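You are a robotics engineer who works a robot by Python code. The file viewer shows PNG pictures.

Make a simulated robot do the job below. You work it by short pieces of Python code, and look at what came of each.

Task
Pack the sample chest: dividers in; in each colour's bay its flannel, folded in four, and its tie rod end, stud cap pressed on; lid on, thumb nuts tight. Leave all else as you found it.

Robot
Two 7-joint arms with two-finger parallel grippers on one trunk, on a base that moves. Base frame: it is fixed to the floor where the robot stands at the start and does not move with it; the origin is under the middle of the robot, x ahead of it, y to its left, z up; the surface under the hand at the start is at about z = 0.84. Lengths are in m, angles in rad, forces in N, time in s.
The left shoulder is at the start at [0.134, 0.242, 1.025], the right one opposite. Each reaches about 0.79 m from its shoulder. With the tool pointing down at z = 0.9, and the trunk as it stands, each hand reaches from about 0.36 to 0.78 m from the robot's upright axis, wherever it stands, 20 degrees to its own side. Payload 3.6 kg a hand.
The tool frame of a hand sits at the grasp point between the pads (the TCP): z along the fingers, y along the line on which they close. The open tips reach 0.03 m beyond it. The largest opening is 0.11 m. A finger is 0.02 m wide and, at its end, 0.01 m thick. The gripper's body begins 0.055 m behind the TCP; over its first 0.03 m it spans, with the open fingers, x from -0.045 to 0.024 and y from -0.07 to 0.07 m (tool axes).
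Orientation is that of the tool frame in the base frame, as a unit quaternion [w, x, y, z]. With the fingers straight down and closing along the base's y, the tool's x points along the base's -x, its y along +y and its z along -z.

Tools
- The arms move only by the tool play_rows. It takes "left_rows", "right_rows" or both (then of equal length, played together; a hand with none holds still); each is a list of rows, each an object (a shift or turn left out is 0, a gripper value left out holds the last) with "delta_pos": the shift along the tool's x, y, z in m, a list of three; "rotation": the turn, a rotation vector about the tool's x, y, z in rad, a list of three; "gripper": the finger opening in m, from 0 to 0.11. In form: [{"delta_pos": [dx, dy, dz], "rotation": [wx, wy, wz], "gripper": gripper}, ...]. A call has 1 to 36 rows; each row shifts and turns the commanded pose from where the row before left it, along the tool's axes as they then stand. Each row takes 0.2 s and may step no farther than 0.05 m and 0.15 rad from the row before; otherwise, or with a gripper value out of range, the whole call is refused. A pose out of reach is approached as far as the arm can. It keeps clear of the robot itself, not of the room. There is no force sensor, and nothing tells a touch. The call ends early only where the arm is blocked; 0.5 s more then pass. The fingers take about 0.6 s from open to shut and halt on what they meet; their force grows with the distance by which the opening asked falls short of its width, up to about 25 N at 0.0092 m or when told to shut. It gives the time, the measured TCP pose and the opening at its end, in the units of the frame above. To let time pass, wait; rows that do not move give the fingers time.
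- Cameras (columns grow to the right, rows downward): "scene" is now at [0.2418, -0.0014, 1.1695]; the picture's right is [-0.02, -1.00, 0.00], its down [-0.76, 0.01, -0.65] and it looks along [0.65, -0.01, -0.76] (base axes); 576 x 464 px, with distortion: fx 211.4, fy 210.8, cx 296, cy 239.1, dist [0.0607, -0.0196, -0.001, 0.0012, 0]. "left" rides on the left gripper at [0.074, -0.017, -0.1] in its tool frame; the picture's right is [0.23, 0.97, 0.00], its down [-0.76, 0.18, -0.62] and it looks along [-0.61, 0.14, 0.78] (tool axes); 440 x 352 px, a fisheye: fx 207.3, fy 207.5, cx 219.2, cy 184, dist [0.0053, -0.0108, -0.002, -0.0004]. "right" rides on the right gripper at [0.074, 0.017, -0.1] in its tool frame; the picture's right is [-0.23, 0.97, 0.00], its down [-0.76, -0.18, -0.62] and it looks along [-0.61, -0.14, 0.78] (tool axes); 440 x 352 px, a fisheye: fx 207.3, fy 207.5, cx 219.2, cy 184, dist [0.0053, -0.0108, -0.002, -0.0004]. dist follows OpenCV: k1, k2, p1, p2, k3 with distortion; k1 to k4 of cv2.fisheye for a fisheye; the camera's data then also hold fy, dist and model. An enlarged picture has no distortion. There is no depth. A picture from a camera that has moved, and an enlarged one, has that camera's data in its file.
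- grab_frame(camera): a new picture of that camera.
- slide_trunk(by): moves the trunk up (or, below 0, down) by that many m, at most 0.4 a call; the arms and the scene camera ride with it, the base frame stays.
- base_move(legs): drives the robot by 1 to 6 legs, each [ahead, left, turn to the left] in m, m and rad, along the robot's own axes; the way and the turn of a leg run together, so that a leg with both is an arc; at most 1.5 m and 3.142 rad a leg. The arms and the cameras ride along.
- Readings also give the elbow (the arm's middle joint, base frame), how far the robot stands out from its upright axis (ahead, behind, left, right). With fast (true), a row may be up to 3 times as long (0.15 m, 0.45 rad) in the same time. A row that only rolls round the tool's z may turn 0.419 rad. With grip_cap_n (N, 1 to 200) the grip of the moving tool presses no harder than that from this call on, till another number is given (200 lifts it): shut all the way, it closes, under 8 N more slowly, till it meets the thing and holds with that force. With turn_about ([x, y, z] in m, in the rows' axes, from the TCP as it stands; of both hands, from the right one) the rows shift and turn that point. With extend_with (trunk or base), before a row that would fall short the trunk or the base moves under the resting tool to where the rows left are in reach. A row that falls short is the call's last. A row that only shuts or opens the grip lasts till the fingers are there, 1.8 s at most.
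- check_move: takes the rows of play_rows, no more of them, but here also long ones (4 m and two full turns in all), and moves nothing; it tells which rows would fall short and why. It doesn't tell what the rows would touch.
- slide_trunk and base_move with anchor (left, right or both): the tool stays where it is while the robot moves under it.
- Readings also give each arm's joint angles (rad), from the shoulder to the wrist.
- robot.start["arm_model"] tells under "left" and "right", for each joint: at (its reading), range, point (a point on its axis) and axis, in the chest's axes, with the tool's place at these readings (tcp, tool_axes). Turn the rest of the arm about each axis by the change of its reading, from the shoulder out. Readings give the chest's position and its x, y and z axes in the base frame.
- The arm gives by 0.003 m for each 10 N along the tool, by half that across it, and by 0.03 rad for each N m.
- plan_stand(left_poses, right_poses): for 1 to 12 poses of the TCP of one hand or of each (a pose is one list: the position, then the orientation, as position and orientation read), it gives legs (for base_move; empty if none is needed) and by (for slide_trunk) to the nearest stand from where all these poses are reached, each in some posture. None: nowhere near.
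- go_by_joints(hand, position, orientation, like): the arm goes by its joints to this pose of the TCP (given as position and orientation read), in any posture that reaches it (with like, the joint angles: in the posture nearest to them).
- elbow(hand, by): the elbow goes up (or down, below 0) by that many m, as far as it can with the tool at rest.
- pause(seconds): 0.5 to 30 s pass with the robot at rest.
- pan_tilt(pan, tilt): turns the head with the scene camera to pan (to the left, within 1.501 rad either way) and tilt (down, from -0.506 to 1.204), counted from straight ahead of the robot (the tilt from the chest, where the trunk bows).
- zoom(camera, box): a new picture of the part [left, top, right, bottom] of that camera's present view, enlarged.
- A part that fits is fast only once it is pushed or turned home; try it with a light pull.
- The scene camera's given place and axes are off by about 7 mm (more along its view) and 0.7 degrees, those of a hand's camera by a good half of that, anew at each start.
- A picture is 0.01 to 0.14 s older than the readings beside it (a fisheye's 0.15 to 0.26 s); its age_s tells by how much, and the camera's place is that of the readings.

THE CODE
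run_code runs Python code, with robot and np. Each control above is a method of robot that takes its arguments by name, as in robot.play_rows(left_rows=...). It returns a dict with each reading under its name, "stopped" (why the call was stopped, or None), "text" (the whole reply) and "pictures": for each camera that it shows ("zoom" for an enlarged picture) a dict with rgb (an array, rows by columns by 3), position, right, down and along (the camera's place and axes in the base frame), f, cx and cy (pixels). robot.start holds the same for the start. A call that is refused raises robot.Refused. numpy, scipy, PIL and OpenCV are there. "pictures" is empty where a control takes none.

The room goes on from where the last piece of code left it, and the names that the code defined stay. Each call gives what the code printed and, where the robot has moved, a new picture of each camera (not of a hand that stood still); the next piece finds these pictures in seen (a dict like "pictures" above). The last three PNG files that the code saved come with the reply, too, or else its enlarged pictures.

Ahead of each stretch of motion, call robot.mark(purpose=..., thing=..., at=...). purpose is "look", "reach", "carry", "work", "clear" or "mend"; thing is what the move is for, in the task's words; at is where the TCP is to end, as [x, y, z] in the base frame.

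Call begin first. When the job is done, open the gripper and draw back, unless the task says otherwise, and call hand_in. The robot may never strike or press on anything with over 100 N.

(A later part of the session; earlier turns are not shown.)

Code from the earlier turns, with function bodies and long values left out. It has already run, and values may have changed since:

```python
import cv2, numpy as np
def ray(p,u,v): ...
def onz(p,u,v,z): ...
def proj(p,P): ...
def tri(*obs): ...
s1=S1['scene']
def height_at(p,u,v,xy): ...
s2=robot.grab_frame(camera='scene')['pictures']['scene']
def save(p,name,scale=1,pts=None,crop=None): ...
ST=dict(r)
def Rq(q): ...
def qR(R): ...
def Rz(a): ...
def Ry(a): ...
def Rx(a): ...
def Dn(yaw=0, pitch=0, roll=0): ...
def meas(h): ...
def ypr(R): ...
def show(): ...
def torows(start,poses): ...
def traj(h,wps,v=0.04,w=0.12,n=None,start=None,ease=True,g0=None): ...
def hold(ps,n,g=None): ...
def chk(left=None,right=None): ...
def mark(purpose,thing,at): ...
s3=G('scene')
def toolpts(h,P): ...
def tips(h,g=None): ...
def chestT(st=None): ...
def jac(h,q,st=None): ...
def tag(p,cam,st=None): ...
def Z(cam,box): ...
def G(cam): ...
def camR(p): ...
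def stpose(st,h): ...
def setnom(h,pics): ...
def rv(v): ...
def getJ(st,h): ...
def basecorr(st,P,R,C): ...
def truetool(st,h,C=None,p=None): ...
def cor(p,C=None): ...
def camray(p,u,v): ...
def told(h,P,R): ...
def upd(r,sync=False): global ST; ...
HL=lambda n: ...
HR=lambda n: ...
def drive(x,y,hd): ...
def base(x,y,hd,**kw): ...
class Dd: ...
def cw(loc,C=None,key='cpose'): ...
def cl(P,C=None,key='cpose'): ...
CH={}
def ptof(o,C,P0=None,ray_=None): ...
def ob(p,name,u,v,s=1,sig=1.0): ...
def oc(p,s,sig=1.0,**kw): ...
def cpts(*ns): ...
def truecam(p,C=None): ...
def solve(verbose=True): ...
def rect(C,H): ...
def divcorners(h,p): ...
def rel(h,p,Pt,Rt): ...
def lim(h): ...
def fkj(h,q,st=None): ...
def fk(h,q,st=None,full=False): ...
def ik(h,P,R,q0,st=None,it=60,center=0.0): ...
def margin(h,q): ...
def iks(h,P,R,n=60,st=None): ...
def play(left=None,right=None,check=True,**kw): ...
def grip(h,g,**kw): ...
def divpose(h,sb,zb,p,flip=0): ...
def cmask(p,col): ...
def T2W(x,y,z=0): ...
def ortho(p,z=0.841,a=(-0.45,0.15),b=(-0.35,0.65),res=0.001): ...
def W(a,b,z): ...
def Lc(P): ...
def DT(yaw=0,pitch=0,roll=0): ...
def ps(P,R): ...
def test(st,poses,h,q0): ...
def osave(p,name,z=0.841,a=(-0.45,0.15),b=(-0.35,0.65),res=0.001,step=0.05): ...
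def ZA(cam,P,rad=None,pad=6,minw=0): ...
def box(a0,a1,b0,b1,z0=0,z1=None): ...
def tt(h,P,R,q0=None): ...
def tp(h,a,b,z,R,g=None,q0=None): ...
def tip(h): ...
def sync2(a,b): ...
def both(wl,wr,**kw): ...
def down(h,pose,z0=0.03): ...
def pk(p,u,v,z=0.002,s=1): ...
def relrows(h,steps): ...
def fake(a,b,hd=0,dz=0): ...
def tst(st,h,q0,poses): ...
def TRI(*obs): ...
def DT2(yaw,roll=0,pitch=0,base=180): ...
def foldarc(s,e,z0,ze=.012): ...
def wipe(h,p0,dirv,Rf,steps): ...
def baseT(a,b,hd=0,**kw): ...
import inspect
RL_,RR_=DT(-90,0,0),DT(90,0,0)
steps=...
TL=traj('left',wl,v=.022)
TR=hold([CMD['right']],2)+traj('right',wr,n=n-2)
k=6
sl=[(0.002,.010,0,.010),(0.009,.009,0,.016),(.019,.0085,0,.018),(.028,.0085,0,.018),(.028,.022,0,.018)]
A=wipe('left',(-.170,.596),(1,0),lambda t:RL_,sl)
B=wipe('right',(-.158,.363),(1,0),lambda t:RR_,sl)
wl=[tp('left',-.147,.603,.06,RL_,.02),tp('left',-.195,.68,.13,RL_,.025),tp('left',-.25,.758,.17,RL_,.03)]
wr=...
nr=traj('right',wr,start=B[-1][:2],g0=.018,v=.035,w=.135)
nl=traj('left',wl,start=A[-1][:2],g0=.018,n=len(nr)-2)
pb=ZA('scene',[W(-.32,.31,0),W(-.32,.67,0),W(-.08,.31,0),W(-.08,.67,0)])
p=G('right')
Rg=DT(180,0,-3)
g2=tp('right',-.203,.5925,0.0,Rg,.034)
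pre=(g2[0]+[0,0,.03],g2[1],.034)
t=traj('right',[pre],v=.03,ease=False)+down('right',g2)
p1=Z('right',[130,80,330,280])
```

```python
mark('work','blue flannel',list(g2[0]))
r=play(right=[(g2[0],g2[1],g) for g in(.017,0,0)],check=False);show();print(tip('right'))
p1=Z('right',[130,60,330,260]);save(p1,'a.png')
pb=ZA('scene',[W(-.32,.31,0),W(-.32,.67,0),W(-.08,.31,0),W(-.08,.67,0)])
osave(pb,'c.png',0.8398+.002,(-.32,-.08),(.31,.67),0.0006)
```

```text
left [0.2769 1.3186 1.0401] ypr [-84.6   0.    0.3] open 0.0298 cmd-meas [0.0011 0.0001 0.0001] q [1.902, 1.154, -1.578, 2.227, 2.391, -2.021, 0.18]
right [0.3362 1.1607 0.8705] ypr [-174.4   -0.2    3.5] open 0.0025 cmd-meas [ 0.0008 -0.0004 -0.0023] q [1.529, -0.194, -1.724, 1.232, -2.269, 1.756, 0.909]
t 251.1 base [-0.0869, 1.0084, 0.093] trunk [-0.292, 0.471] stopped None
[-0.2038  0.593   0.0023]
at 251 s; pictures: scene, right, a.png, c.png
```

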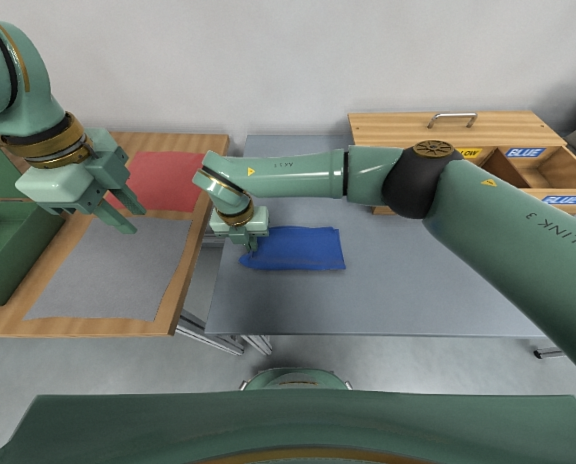

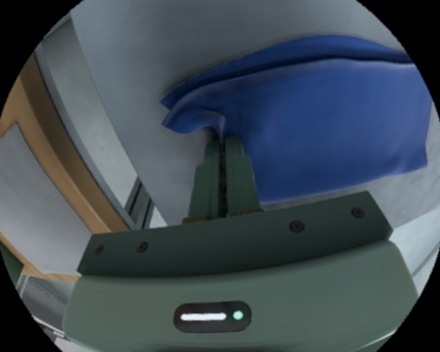

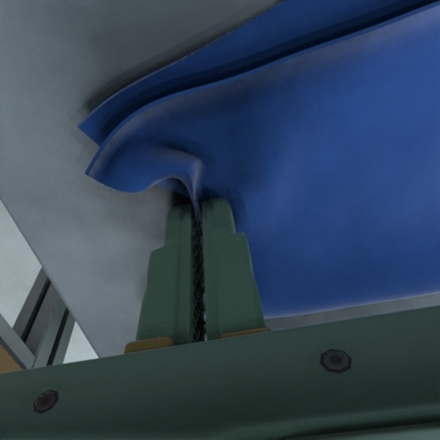

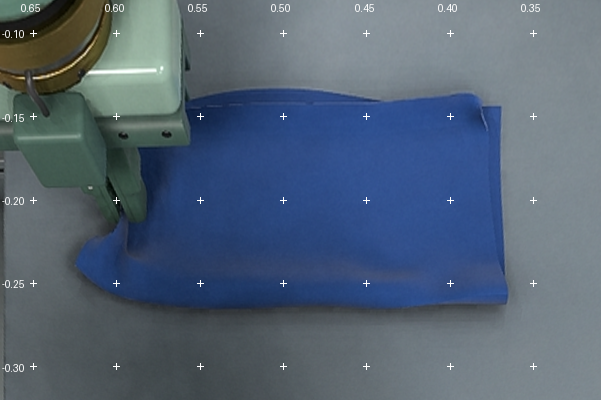

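```python
b0=.593
off=[-.008,-.045,-.102,-.153,-.183,-.195];zs=[.028,.075,.096,.074,.042,.022];ro=[0,9,21,33,42,46]
wr=[tp('right',-.2035,b0+o,z,DT(180+i*.3,0,ro_)) for i,(o,z,ro_) in enumerate(zip(off,zs,ro))]
TR=traj('right',wr,v=.022);print(len(TR));chk(None,TR)
mark('work','blue flannel',list(wr[-1][0]))
k=5
r=play(right=TR[:k]);show();print(tip('right'))
p1=Z('right',[130,30,310,210]);save(p1,'a.png',1.5)
p=Z('scene',[225,195,315,280]);save(p,'c.png',1.2)
```

```text
15
every row is in reach
left [0.2778 1.3195 1.0403] ypr [-84.6   0.1   0.4] open 0.0298 cmd-meas [ 0.0002 -0.0008 -0.0001] q [1.908, 1.154, -1.576, 2.225, 2.398, -2.025, 0.182]
right [0.3408 1.1075 0.9428] ypr [-174.    -0.4   -9.1] open 0.0025 cmd-meas [ 0.0003 -0.0002  0.0008] q [1.569, 0.141, -1.534, 1.662, -2.253, 1.73, 0.972]
t 252.6 base [-0.087, 1.0084, 0.093] trunk [-0.292, 0.471] stopped None
[-0.2036  0.5458  0.0756]
at 253 s; pictures: scene, right, a.png, c.png
```

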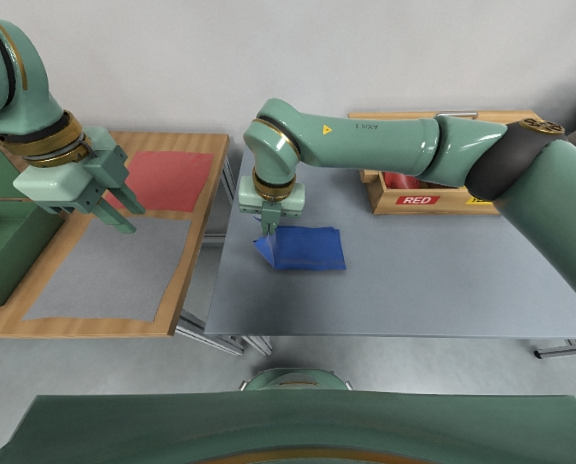

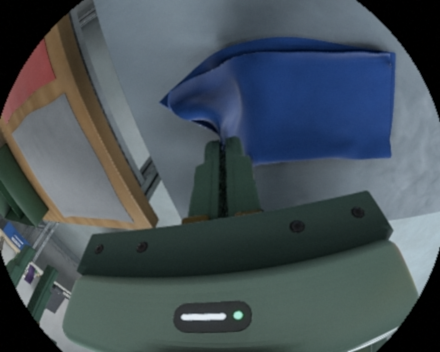

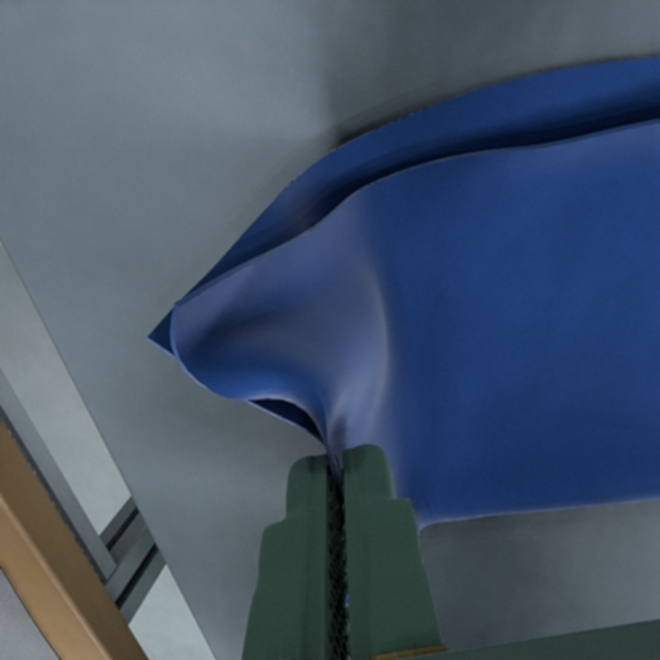

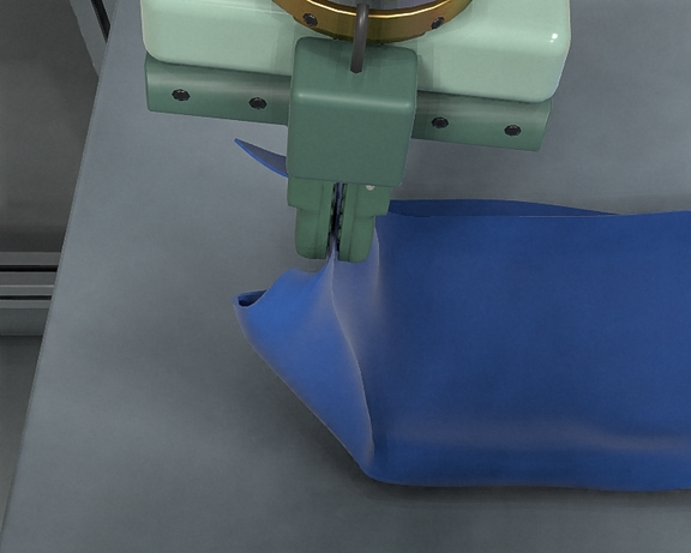

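```python
r=play(right=TR[k:]);show();print(tip('right'))
pb=ZA('scene',[W(-.32,.29,0),W(-.32,.57,0),W(-.08,.29,0),W(-.08,.57,0)])
osave(pb,'c.png',0.8398+.002,(-.32,-.08),(.29,.57),0.0005)
p1=Z('right',[110,20,330,240]);save(p1,'a.png',1.5)
```

```text
left [0.2777 1.3193 1.0404] ypr [-84.6   0.1   0.4] open 0.0298 cmd-meas [ 0.0003 -0.0006 -0.0002] q [1.908, 1.154, -1.576, 2.225, 2.396, -2.025, 0.182]
right [0.3554 0.9453 0.8796] ypr [-173.3   -1.   -45.7] open 0.0025 cmd-meas [-0.0001  0.0002  0.0012] q [0.986, 0.866, -1.173, 1.927, -1.819, 1.077, 0.459]
t 255.4 base [-0.087, 1.0084, 0.093] trunk [-0.292, 0.471] stopped None
[-0.2034  0.3975  0.0205]
at 255 s; pictures: scene, right, c.png, a.png
```

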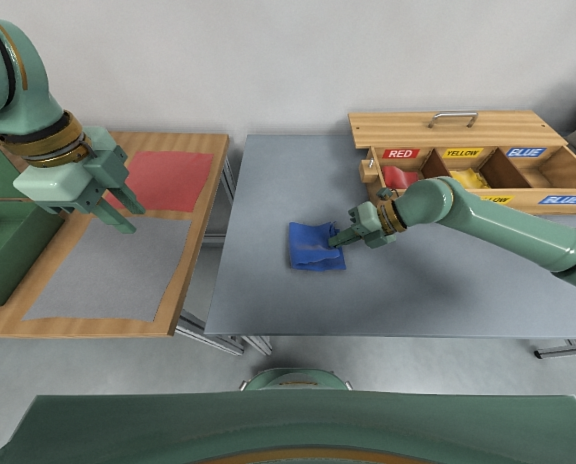

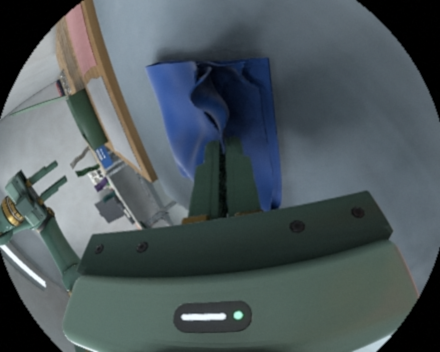

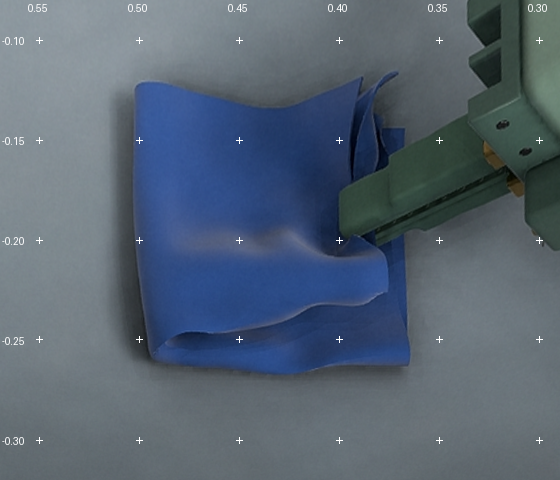

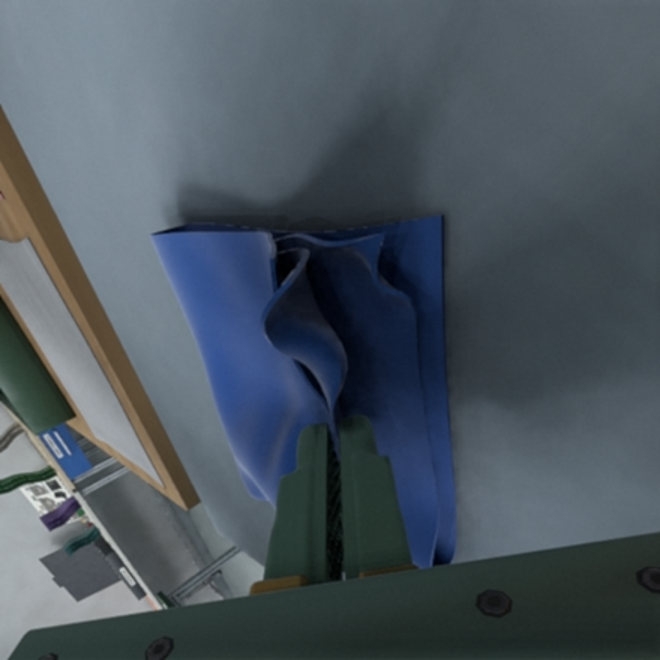

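```python
B=wipe('right',(-.2035,.398),(0,-1),lambda t:DT(181.5,0,t),steps)
nr=traj('right',[tp('right',-.2035,.349,.06,DT(181),.04),tp('right',-.202,.38,.09,DT(180),.062)],start=B[-1][:2],g0=.03,v=.03)
mark('clear','blue flannel',list(nr[-1][0]))
r=play(right=B+nr);show();print(tip('right'))
pb=ZA('scene',[W(-.32,.29,0),W(-.32,.57,0),W(-.08,.29,0),W(-.08,.57,0)])
osave(pb,'c.png',0.8398+.002,(-.32,-.08),(.29,.57),0.0005)
p1=Z('right',[70,20,290,240]);save(p1,'a.png',1.5)
osave(p1,'b.png',0.8398+.005,(-.32,-.08),(.29,.57),0.0005)
```

```text
left [0.2778 1.3194 1.0403] ypr [-84.6   0.    0.3] open 0.0298 cmd-meas [ 0.0002 -0.0007 -0.0001] q [1.908, 1.154, -1.576, 2.225, 2.396, -2.025, 0.182]
right [0.3572 0.9482 0.9571] ypr [-174.2   -0.1    0.6] open 0.0626 cmd-meas [ 0.0007 -0.0006  0.0006] q [1.621, 0.545, -1.539, 1.955, -2.299, 1.943, 0.766]
t 258.0 base [-0.087, 1.0084, 0.093] trunk [-0.292, 0.471] stopped None
[-0.2026  0.3805  0.0893]
at 258 s; pictures: scene, right, c.png, a.png, b.png
```

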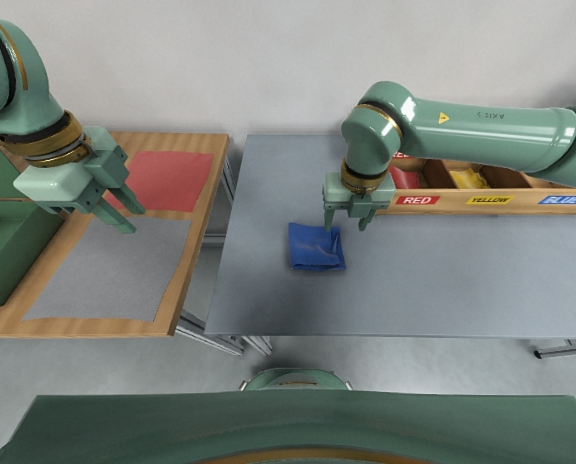

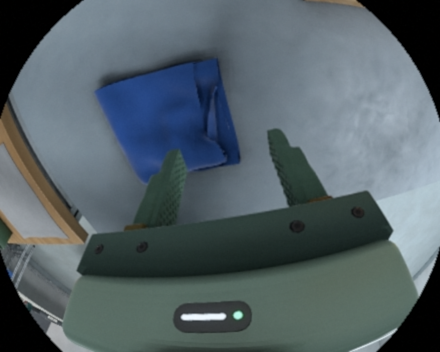

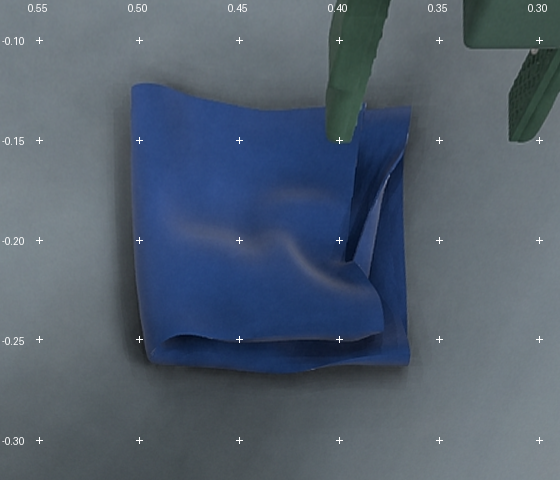

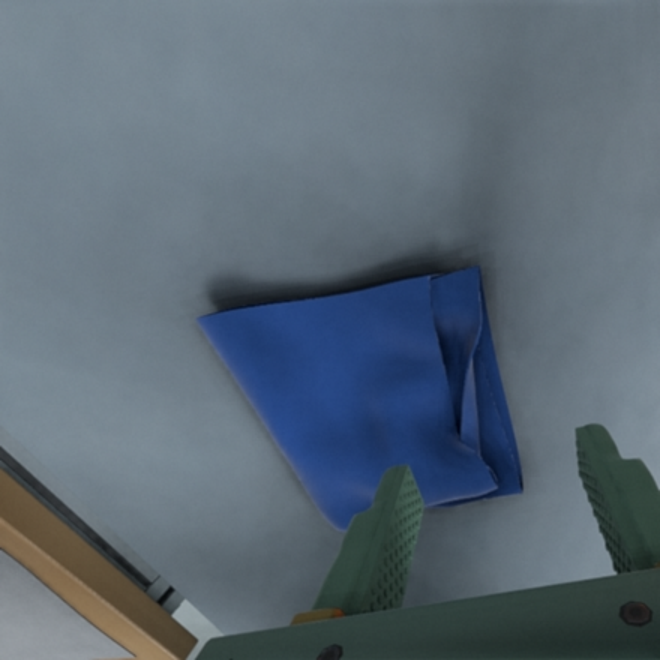

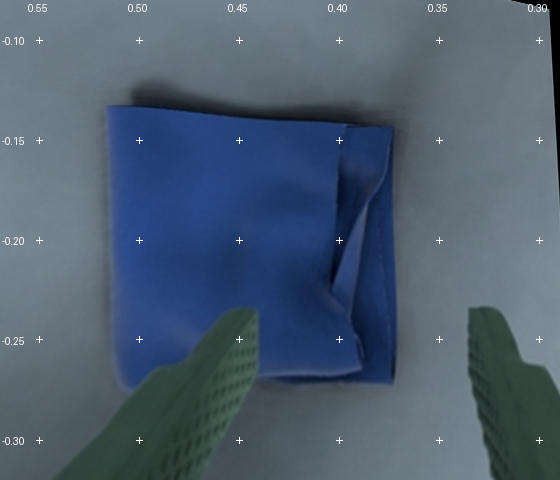

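```python
pL=G('left');save(pL,'a.png',2.5)
pS=Z('scene',[200,320,400,420]);save(pS,'b.png',1.5)
c=cor(G('scene'));print(Lc(c['position']))
for z in(0,-.1,-.3,-.5,-.6): print(z,pk(G('scene'),296,367,z),pk(G('scene'),296,395,z))
```

```text
[-0.4765  0.4871  0.463 ]
0 [-0.4583  0.4847  0.    ] [-0.499   0.4849  0.    ]
-0.1 [-0.4544  0.4842 -0.1   ] [-0.5038  0.4844 -0.1   ]
-0.3 [-0.4466  0.4832 -0.3   ] [-0.5135  0.4834 -0.3   ]
-0.5 [-0.4388  0.4822 -0.5   ] [-0.5232  0.4824 -0.5   ]
-0.6 [-0.4348  0.4817 -0.6   ] [-0.5281  0.4819 -0.6   ]
at 258 s; pictures: a.png, b.png
```

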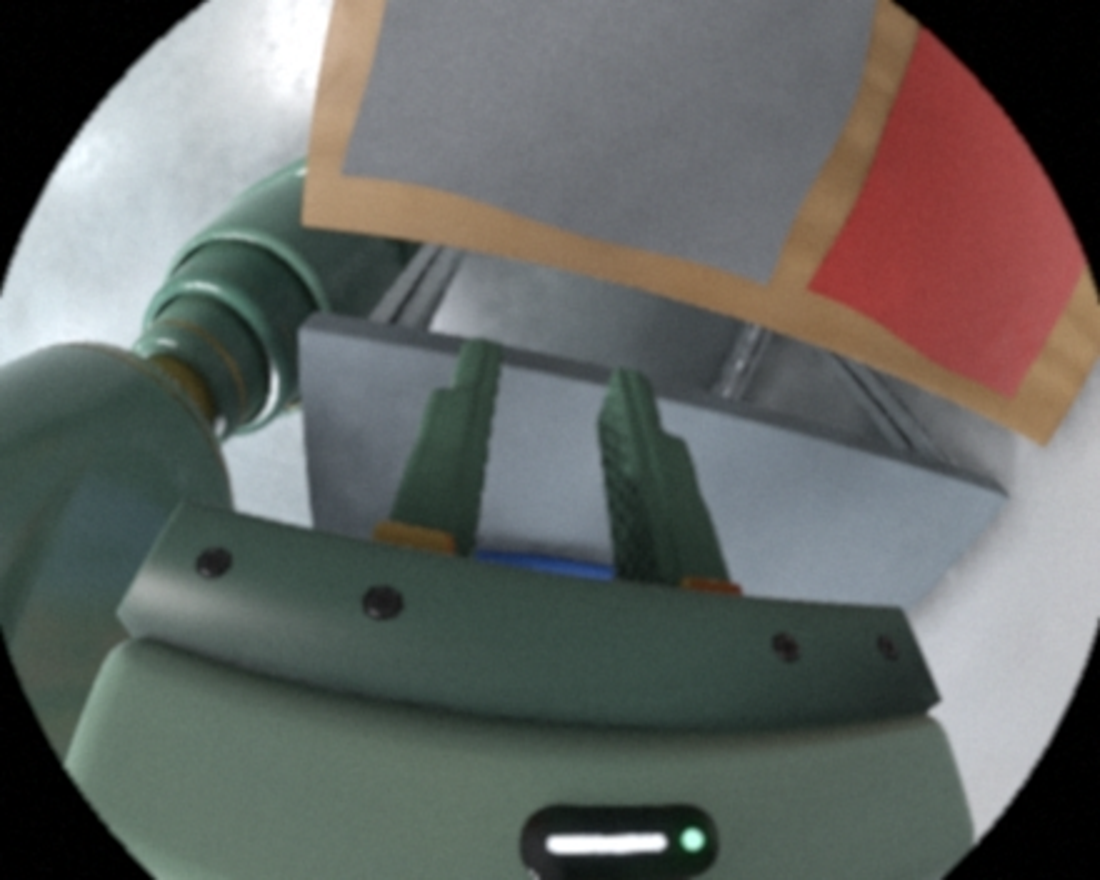

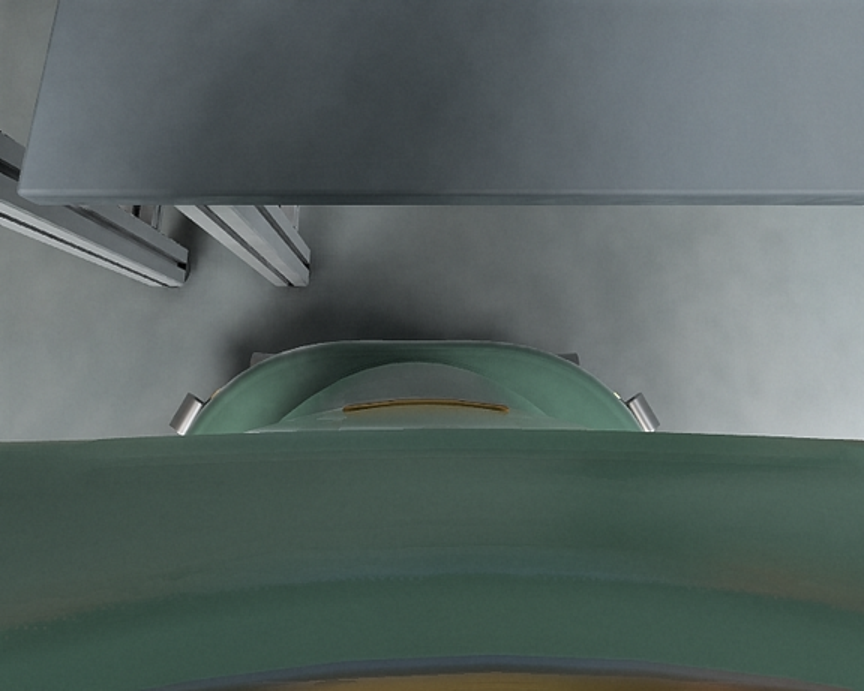

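```python
def rayT(p,u,v,s=1):
    c=cor(p);o=Lc(c['position']);X=pk(p,u,v,o[2]-0.1,s);return o,(np.array(X)-o)/np.linalg.norm(np.array(X)-o)
for u,v in[(232,505),(228,470),(215,430),(185,385),(150,355),(222,440),(260,428),(290,405),(120,345)]:
    o,d=rayT(pL,u,v,2.5)
    for bb in(.483,.53):
        X=o+d*(bb-o[1])/d[1];print((u,v),bb,'ahead %.3f z %.3f'%(X[0]+.641,X[2]),end=' | ')
    print()
print(o)
```

```text
(232, 505) 0.483 ahead 0.159 z 0.002 | (232, 505) 0.53 ahead 0.188 z 0.041 | 
(228, 470) 0.483 ahead 0.133 z -0.041 | (228, 470) 0.53 ahead 0.166 z 0.005 | 
(215, 430) 0.483 ahead 0.088 z -0.095 | (215, 430) 0.53 ahead 0.127 z -0.042 | 
(185, 385) 0.483 ahead 0.001 z -0.164 | (185, 385) 0.53 ahead 0.052 z -0.101 | 
(150, 355) 0.483 ahead -0.098 z -0.216 | (150, 355) 0.53 ahead -0.034 z -0.147 | 
(222, 440) 0.483 ahead 0.104 z -0.081 | (222, 440) 0.53 ahead 0.141 z -0.030 | 
(260, 428) 0.483 ahead 0.137 z -0.112 | (260, 428) 0.53 ahead 0.169 z -0.057 | 
(290, 405) 0.483 ahead 0.153 z -0.162 | (290, 405) 0.53 ahead 0.183 z -0.100 | 
(120, 345) 0.483 ahead -0.171 z -0.230 | (120, 345) 0.53 ahead -0.097 z -0.158 | 
[-0.2676  0.8295  0.2958]
at 258 s; pictures: none, as the robot has not moved
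```

```python
qr=np.array(ST['right_joint angles']);ql=np.array(ST['left_joint angles'])
R180=DT(180)
PR=[((.002,-.15,.0115),R180),((.002,-.217,.14),R180),((.045,-.63,.04),R180),((-.008,-.531,.005),R180),((-.111,-.634,.005),R180),((-.245,-.477,.005),R180),((-.138,-.376,.05),R180),((-.011,-.386,.05),R180)]
PL=[((-.17,-.42,.01),DT(-90)),((0,.177,.02),DT(-90)),((0,0,.02),DT(-90)),((0,-.177,.02),DT(-90)),((-.011,-.43,.01),DT(-90))]
for a,b,hd in[(-.6,-.15,0),(-.6,-.2,0),(-.6,-.2,8),(-.6,-.25,8),(-.6,-.3,10),(-.6,-.3,0),(-.6,-.36,0)]:
    st=fake(a,b,hd);print(a,b,hd);print('  R',tst(st,'right',qr,PR));print('  L',tst(st,'left',ql,PL))
```

```text
-0.6 -0.15 0
  R ['0.000/0.28/0.63', '0.000/0.56/1.00', '0.024/0.35/0.44', '0.000/0.44/1.07', '0.000/0.47/1.43', '0.000/0.27/2.25', '0.000/0.59/1.92', '0.000/0.64/1.27']
  L ['0.295/0.01/0.78', '0.000/0.61/1.12', '0.000/0.57/1.11', '0.000/0.12/0.47', '0.352/0.09/0.47']
-0.6 -0.2 0
  R ['0.057/0.04/0.29', '0.000/0.39/0.83', '0.002/0.16/0.19', '0.000/0.70/1.15', '0.000/0.64/1.55', '0.000/0.23/2.28', '0.000/0.62/1.90', '0.000/0.73/1.25']
  L ['0.115/0.01/0.71', '0.000/0.95/1.04', '0.000/0.87/1.15', '0.000/0.39/0.79', '0.241/0.01/0.04']
-0.6 -0.2 8
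  R ['0.000/0.41/0.79', '0.000/0.66/1.13', '0.000/0.73/0.77', '0.000/0.74/1.34', '0.000/0.77/1.67', '0.000/0.12/2.39', '0.000/0.47/2.04', '0.000/0.65/1.46']
  L ['0.168/0.01/0.55', '0.000/0.70/0.73', '0.000/0.50/0.86', '0.008/0.01/0.04', '0.309/0.01/0.04']
-0.6 -0.25 8
  R ['0.000/0.10/0.29', '0.000/0.51/0.96', '0.000/0.78/0.93', '0.000/0.70/1.39', '0.000/0.72/1.77', '0.000/0.11/2.41', '0.000/0.51/2.00', '0.000/0.66/1.42']
  L ['0.109/0.01/0.81', '0.000/0.50/0.53', '0.000/0.68/0.89', '0.000/0.21/0.54', '0.307/0.05/0.54']
-0.6 -0.3 10
  R ['0.047/0.14/0.44', '0.000/0.36/0.80', '0.000/0.48/1.08', '0.000/0.49/1.45', '0.000/0.47/1.87', '0.000/0.10/2.42', '0.000/0.55/1.96', '0.000/0.64/1.40']
  L ['0.019/0.01/1.00', '0.021/0.41/0.44', '0.000/0.45/0.77', '0.000/0.18/0.61', '0.205/0.01/0.04']
-0.6 -0.3 0
  R ['0.165/0.12/0.44', '0.018/0.01/0.04', '0.000/0.70/0.73', '0.000/0.69/1.20', '0.000/0.66/1.71', '0.000/0.25/2.27', '0.000/0.60/1.77', '0.000/0.64/1.11']
  L ['0.000/0.23/1.27', '0.000/0.68/0.71', '0.000/0.89/1.14', '0.000/0.69/1.07', '0.068/0.01/0.16']
-0.6 -0.36 0
  R ['0.229/0.13/0.44', '0.153/0.06/0.44', '0.000/0.40/0.80', '0.000/0.47/1.17', '0.000/0.45/1.75', '0.000/0.32/2.20', '0.000/0.61/1.64', '0.000/0.43/0.95']
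  L ['0.000/0.43/1.51', '0.008/0.03/0.07', '0.000/0.89/1.07', '0.000/0.84/1.14', '0.016/0.01/0.04']
at 258 s; pictures: none, as the robot has not moved
```

```python
Rg=DT(180)
g3=tp('right',-.202,.444,0.001,Rg,.062)
mark('reach','blue flannel',list(g3[0]))
pre=(g3[0]+[0,0,.035],g3[1],.062)
t=traj('right',[pre],v=.03,ease=False)+down('right',g3,0.035)
r=play(right=t);show();print(tip('right'))
mark('carry','blue flannel',list(W(-.2,.444,.205)))
r=play(right=[(g3[0],g3[1],g) for g in(.046,.03,.014,0,0)],check=False);show()
t=traj('right',[tp('right',-.202,.444,.06,Rg),tp('right',-.2,.444,.175,Rg)],v=.025)
r=play(right=t);show();print(tip('right'))
p=ZA('scene',[W(-.3,.3,0.05),W(-.3,.58,0.05),W(-.1,.3,0.2),W(-.1,.58,0.2)]);save(p,'c.png')
p1=Z('right',[110,20,330,240]);save(p1,'a.png',1.5)
```

```text
left [0.2773 1.3197 1.0402] ypr [-84.6   0.1   0.4] open 0.0298 cmd-meas [ 0.0007 -0.001   0.    ] q [1.906, 1.154, -1.576, 2.225, 2.396, -2.025, 0.182]
right [0.3508 1.0121 0.8719] ypr [-174.2   -0.2    0.2] open 0.0614 cmd-meas [ 0.0007 -0.0008 -0.0028] q [1.454, 0.335, -1.613, 1.765, -2.419, 1.808, 0.871]
t 259.7 base [-0.087, 1.0084, 0.093] trunk [-0.292, 0.471] stopped None
[-0.2025  0.4449  0.0038]
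left [0.2774 1.3194 1.0405] ypr [-84.6   0.    0.3] open 0.0298 cmd-meas [ 0.0006 -0.0007 -0.0003] q [1.908, 1.154, -1.576, 2.225, 2.396, -2.025, 0.182]
right [0.3509 1.0124 0.8717] ypr [-174.3   -0.1    0.5] open 0.0074 cmd-meas [ 0.0006 -0.0011 -0.0026] q [1.456, 0.33, -1.614, 1.759, -2.417, 1.812, 0.874]
t 266.9 base [-0.087, 1.0084, 0.093] trunk [-0.292, 0.471] stopped None
left [0.278  1.3192 1.0402] ypr [-84.6   0.1   0.4] open 0.0298 cmd-meas [ 0.     -0.0005  0.    ] q [1.908, 1.154, -1.576, 2.225, 2.398, -2.025, 0.182]
right [0.3541 1.0123 1.0417] ypr [-174.5    0.1    0.6] open 0.005 cmd-meas [ 0.0003 -0.0009  0.0007] q [1.799, 0.335, -1.475, 1.801, -2.178, 2.075, 0.77]
t 268.9 base [-0.087, 1.0084, 0.093] trunk [-0.292, 0.471] stopped None
[-0.2003  0.4449  0.1743]
at 269 s; pictures: scene, right, c.png, a.png
```

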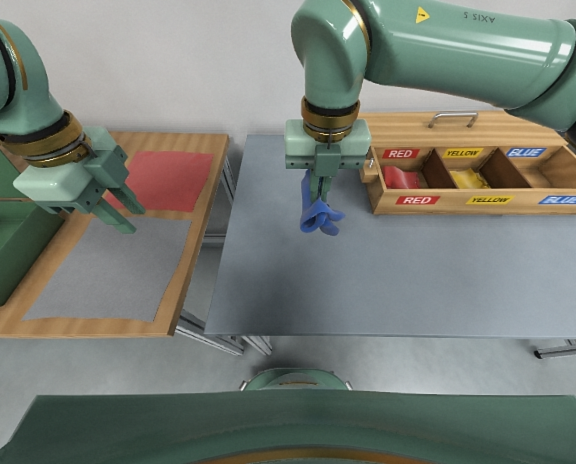

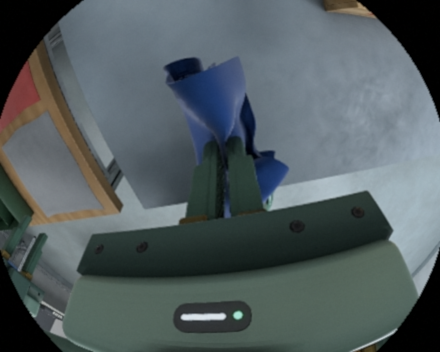

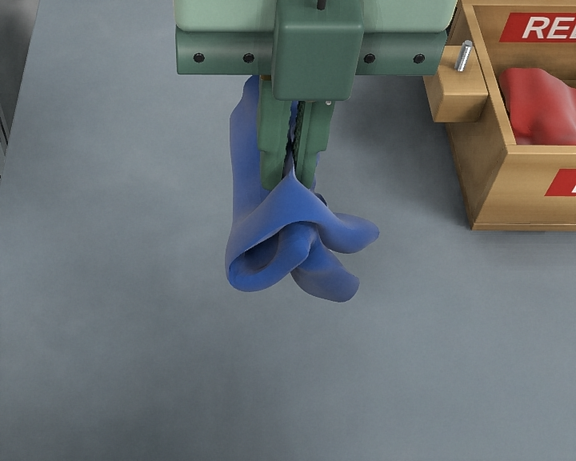

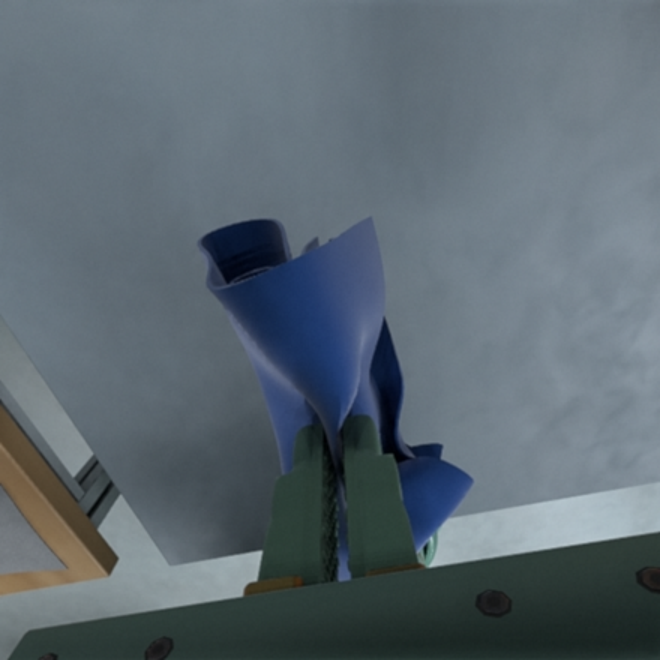

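```python
mark('carry','blue flannel',list(W(-.16,-.18,.205)))
r=baseT(-.602,-.2,8);show();print(tip('right'),tip('left'))
```

```text
base at [-0.5941 -0.2169] 8.506170791938136 None
left [0.3362 0.6818 1.0401] ypr [-76.1   0.    0.3] open 0.0298 cmd-meas [0. 0. 0.] q [1.908, 1.154, -1.576, 2.225, 2.396, -2.025, 0.182]
right [0.4573 0.3896 1.0415] ypr [-166.     0.1    0.6] open 0.005 cmd-meas [0. 0. 0.] q [1.799, 0.335, -1.475, 1.801, -2.178, 2.073, 0.771]
t 273.4 base [0.0251, 0.3164, 0.242] trunk [-0.291, 0.472] stopped None
[-0.1556 -0.1845  0.1741] [-0.2516  0.1182  0.1699]
at 274 s; pictures: scene, right, left
```

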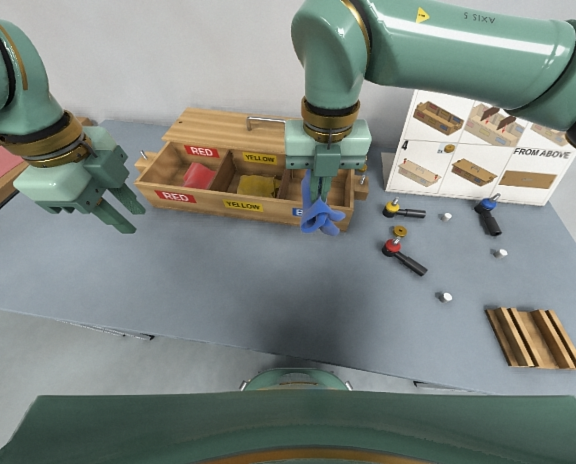

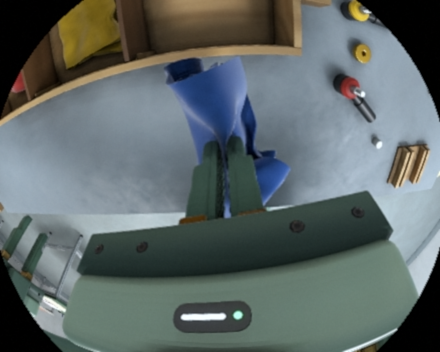

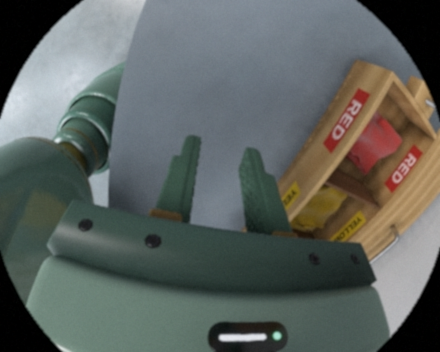

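```python
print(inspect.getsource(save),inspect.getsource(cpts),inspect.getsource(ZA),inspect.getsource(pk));print(CH)
s1=Z('scene',[120,95,380,250]);save(s1,'a.png',2,pts=cpts(*CH))
s2=Z('scene',[365,185,525,315]);save(s2,'b.png',2)
s3=Z('scene',[375,80,576,215]);save(s3,'c.png',2)
```

```text
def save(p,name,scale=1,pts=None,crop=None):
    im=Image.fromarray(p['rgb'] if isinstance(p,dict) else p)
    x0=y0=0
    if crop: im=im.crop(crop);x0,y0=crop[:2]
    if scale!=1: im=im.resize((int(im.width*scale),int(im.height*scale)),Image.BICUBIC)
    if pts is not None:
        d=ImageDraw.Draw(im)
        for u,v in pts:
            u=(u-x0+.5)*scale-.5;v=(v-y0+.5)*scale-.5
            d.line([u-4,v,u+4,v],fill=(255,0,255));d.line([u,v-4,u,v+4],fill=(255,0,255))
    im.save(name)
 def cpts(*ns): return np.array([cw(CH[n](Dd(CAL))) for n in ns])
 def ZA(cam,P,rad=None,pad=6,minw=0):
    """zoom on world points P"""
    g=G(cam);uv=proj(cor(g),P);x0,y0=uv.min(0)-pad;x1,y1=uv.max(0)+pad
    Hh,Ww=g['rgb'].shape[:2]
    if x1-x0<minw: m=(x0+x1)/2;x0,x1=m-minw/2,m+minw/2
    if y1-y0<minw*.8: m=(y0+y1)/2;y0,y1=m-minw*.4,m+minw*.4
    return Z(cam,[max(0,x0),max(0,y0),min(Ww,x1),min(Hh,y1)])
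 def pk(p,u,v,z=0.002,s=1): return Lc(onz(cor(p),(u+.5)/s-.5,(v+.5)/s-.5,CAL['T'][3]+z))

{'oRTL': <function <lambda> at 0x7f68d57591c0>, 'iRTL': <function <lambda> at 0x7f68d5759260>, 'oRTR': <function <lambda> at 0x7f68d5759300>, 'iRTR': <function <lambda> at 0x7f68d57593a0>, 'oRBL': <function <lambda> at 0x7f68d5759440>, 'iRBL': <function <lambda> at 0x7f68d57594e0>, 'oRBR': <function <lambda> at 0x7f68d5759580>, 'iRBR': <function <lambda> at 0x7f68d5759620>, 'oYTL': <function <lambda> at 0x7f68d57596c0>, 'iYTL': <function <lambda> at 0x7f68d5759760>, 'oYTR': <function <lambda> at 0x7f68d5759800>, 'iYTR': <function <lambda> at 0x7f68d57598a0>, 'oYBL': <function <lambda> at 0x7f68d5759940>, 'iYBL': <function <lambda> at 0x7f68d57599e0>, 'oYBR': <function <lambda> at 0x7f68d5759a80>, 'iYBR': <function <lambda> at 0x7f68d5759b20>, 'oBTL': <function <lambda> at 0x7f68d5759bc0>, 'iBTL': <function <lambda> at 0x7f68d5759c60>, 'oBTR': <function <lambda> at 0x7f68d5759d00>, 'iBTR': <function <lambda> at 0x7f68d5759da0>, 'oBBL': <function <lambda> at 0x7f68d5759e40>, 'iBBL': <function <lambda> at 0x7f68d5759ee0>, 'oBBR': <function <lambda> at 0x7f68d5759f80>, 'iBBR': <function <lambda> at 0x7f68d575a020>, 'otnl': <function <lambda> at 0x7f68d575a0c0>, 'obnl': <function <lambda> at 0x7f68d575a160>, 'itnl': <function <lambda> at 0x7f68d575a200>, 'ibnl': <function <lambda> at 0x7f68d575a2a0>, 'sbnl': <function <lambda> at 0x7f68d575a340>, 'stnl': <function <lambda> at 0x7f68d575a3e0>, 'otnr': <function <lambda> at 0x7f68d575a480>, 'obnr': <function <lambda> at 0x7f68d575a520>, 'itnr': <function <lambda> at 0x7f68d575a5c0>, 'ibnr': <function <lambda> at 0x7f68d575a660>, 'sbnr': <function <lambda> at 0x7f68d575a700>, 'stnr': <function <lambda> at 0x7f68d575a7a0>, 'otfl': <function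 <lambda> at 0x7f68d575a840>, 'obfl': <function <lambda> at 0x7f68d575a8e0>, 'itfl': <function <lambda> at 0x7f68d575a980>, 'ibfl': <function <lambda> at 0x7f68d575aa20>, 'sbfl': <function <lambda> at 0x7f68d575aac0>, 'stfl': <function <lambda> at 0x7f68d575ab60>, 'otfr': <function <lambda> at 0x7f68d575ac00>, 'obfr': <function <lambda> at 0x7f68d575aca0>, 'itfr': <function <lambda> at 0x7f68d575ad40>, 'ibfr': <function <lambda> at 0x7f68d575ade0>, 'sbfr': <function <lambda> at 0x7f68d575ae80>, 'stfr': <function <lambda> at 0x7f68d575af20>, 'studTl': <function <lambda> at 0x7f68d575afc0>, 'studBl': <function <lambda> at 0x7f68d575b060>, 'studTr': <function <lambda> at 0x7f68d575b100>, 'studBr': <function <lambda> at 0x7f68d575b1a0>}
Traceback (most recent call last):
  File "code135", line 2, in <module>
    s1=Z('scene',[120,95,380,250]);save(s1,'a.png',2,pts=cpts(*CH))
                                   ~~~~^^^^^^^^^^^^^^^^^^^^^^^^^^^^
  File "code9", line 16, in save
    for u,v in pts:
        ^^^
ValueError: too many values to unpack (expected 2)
at 274 s; pictures: 603_zoom.png
```

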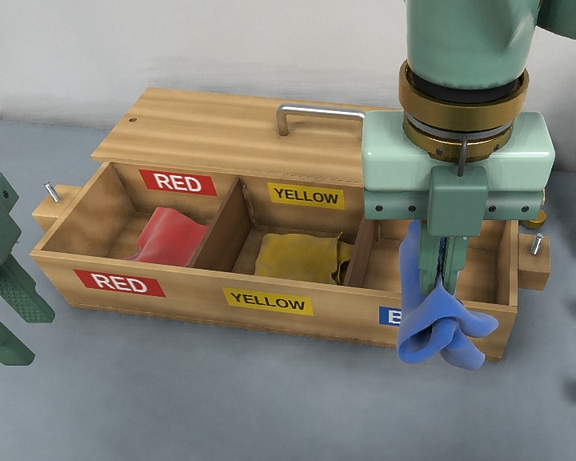

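```python
save(s1,'a.png',2,pts=proj(cor(s1),cpts(*CH)))
s2=Z('scene',[365,185,525,315]);save(s2,'b.png',2)
s3=Z('scene',[375,80,576,215]);save(s3,'c.png',2)
```

```text
at 274 s; pictures: a.png, b.png, c.png
```

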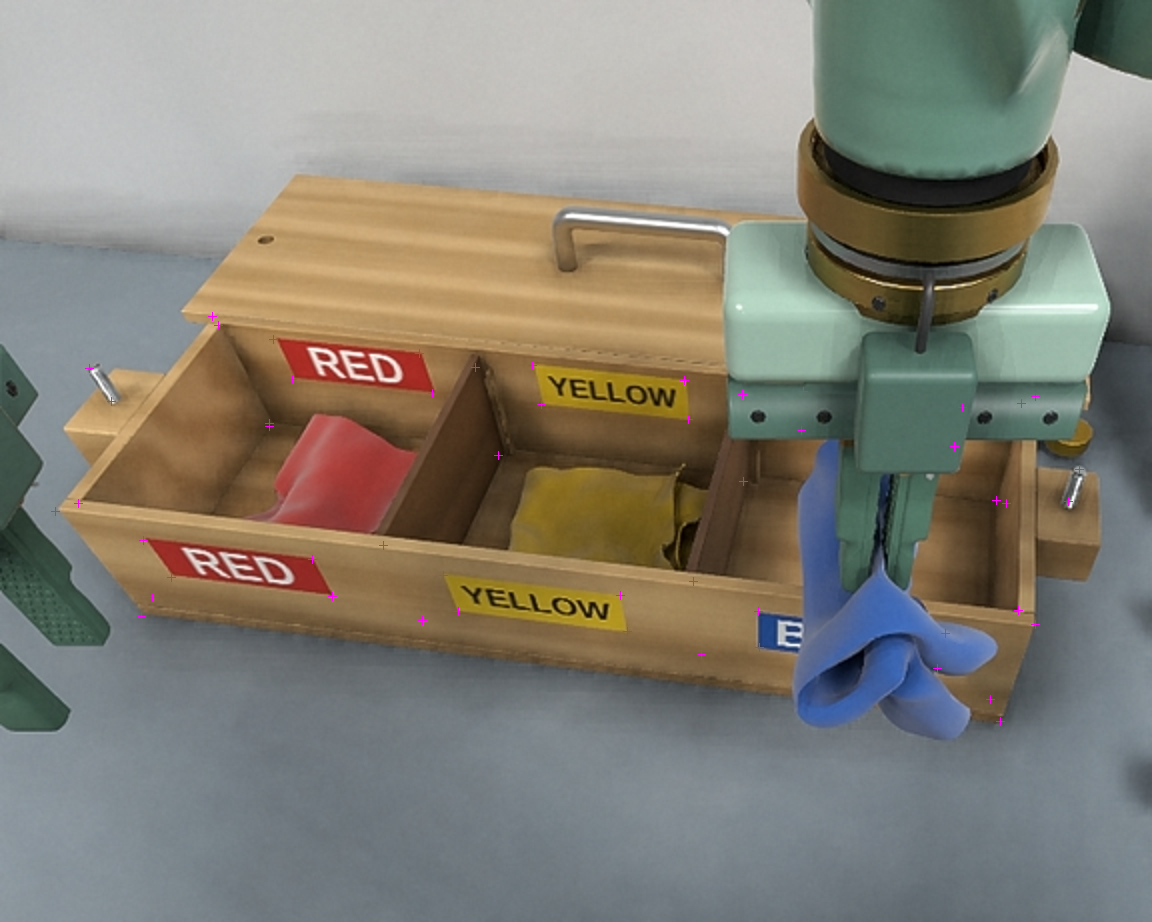

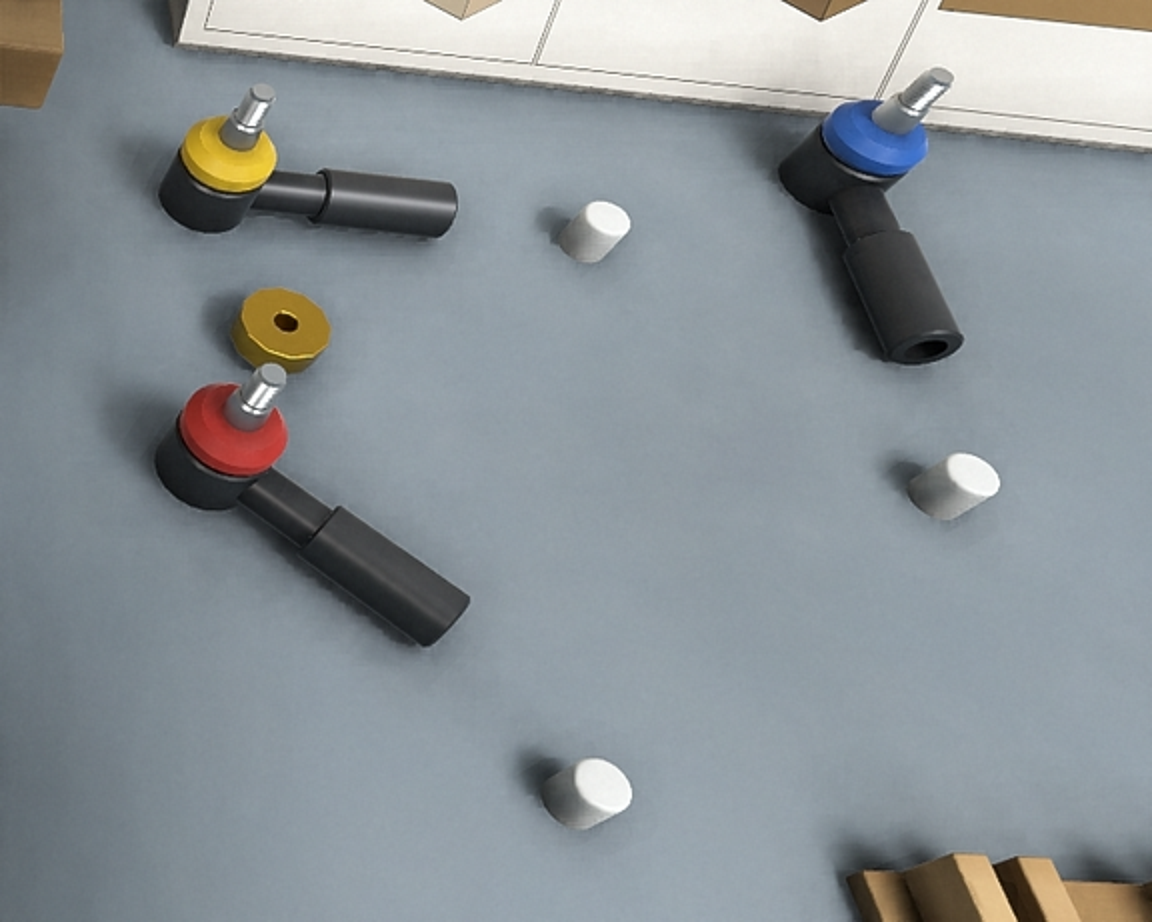

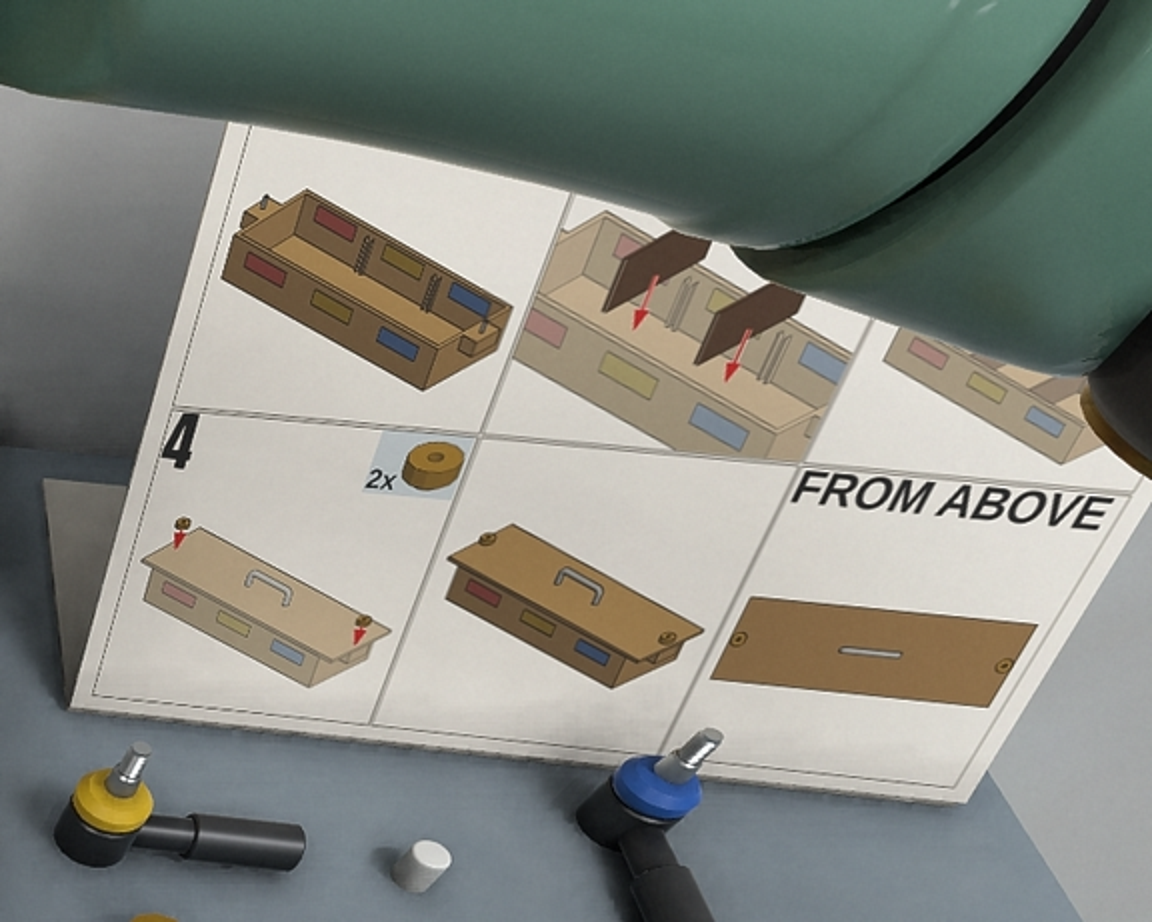

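```python
Rg=DT(180)
wp=[tp('right',-.07,-.195,.178,DT(184)),tp('right',-.005,-.203,.15,Rg),tp('right',.002,-.205,.085,Rg),tp('right',.002,-.195,.064,Rg),tp('right',.002,-.168,.050,Rg)]
t=traj('right',wp,v=.024)
mark('carry','blue flannel',list(tp('right',.002,-.175,.012,Rg)[0]))
r=play(right=t);show();print(tip('right'))
p=ZA('scene',[W(-.1,-.07,0),W(.1,-.07,0.1),W(-.1,-.29,0),W(.1,-.29,0.12)]);save(p,'c.png',1.3)
p1=Z('right',[100,10,340,250]);save(p1,'a.png',1.8)
```

```text
left [0.336  0.6816 1.0403] ypr [-76.1   0.    0.3] open 0.0298 cmd-meas [ 0.0002  0.0002 -0.0002] q [1.908, 1.154, -1.576, 2.225, 2.396, -2.025, 0.182]
right [0.6128 0.4205 0.9194] ypr [-174.2   -0.4    0.6] open 0.005 cmd-meas [-0.0002  0.001  -0.001 ] q [1.616, 0.098, -1.604, 0.969, -2.203, 1.782, 0.464]
t 277.4 base [0.025, 0.3167, 0.242] trunk [-0.291, 0.472] stopped None
[ 0.0023 -0.169   0.0511]
at 277 s; pictures: scene, right, c.png, a.png
```

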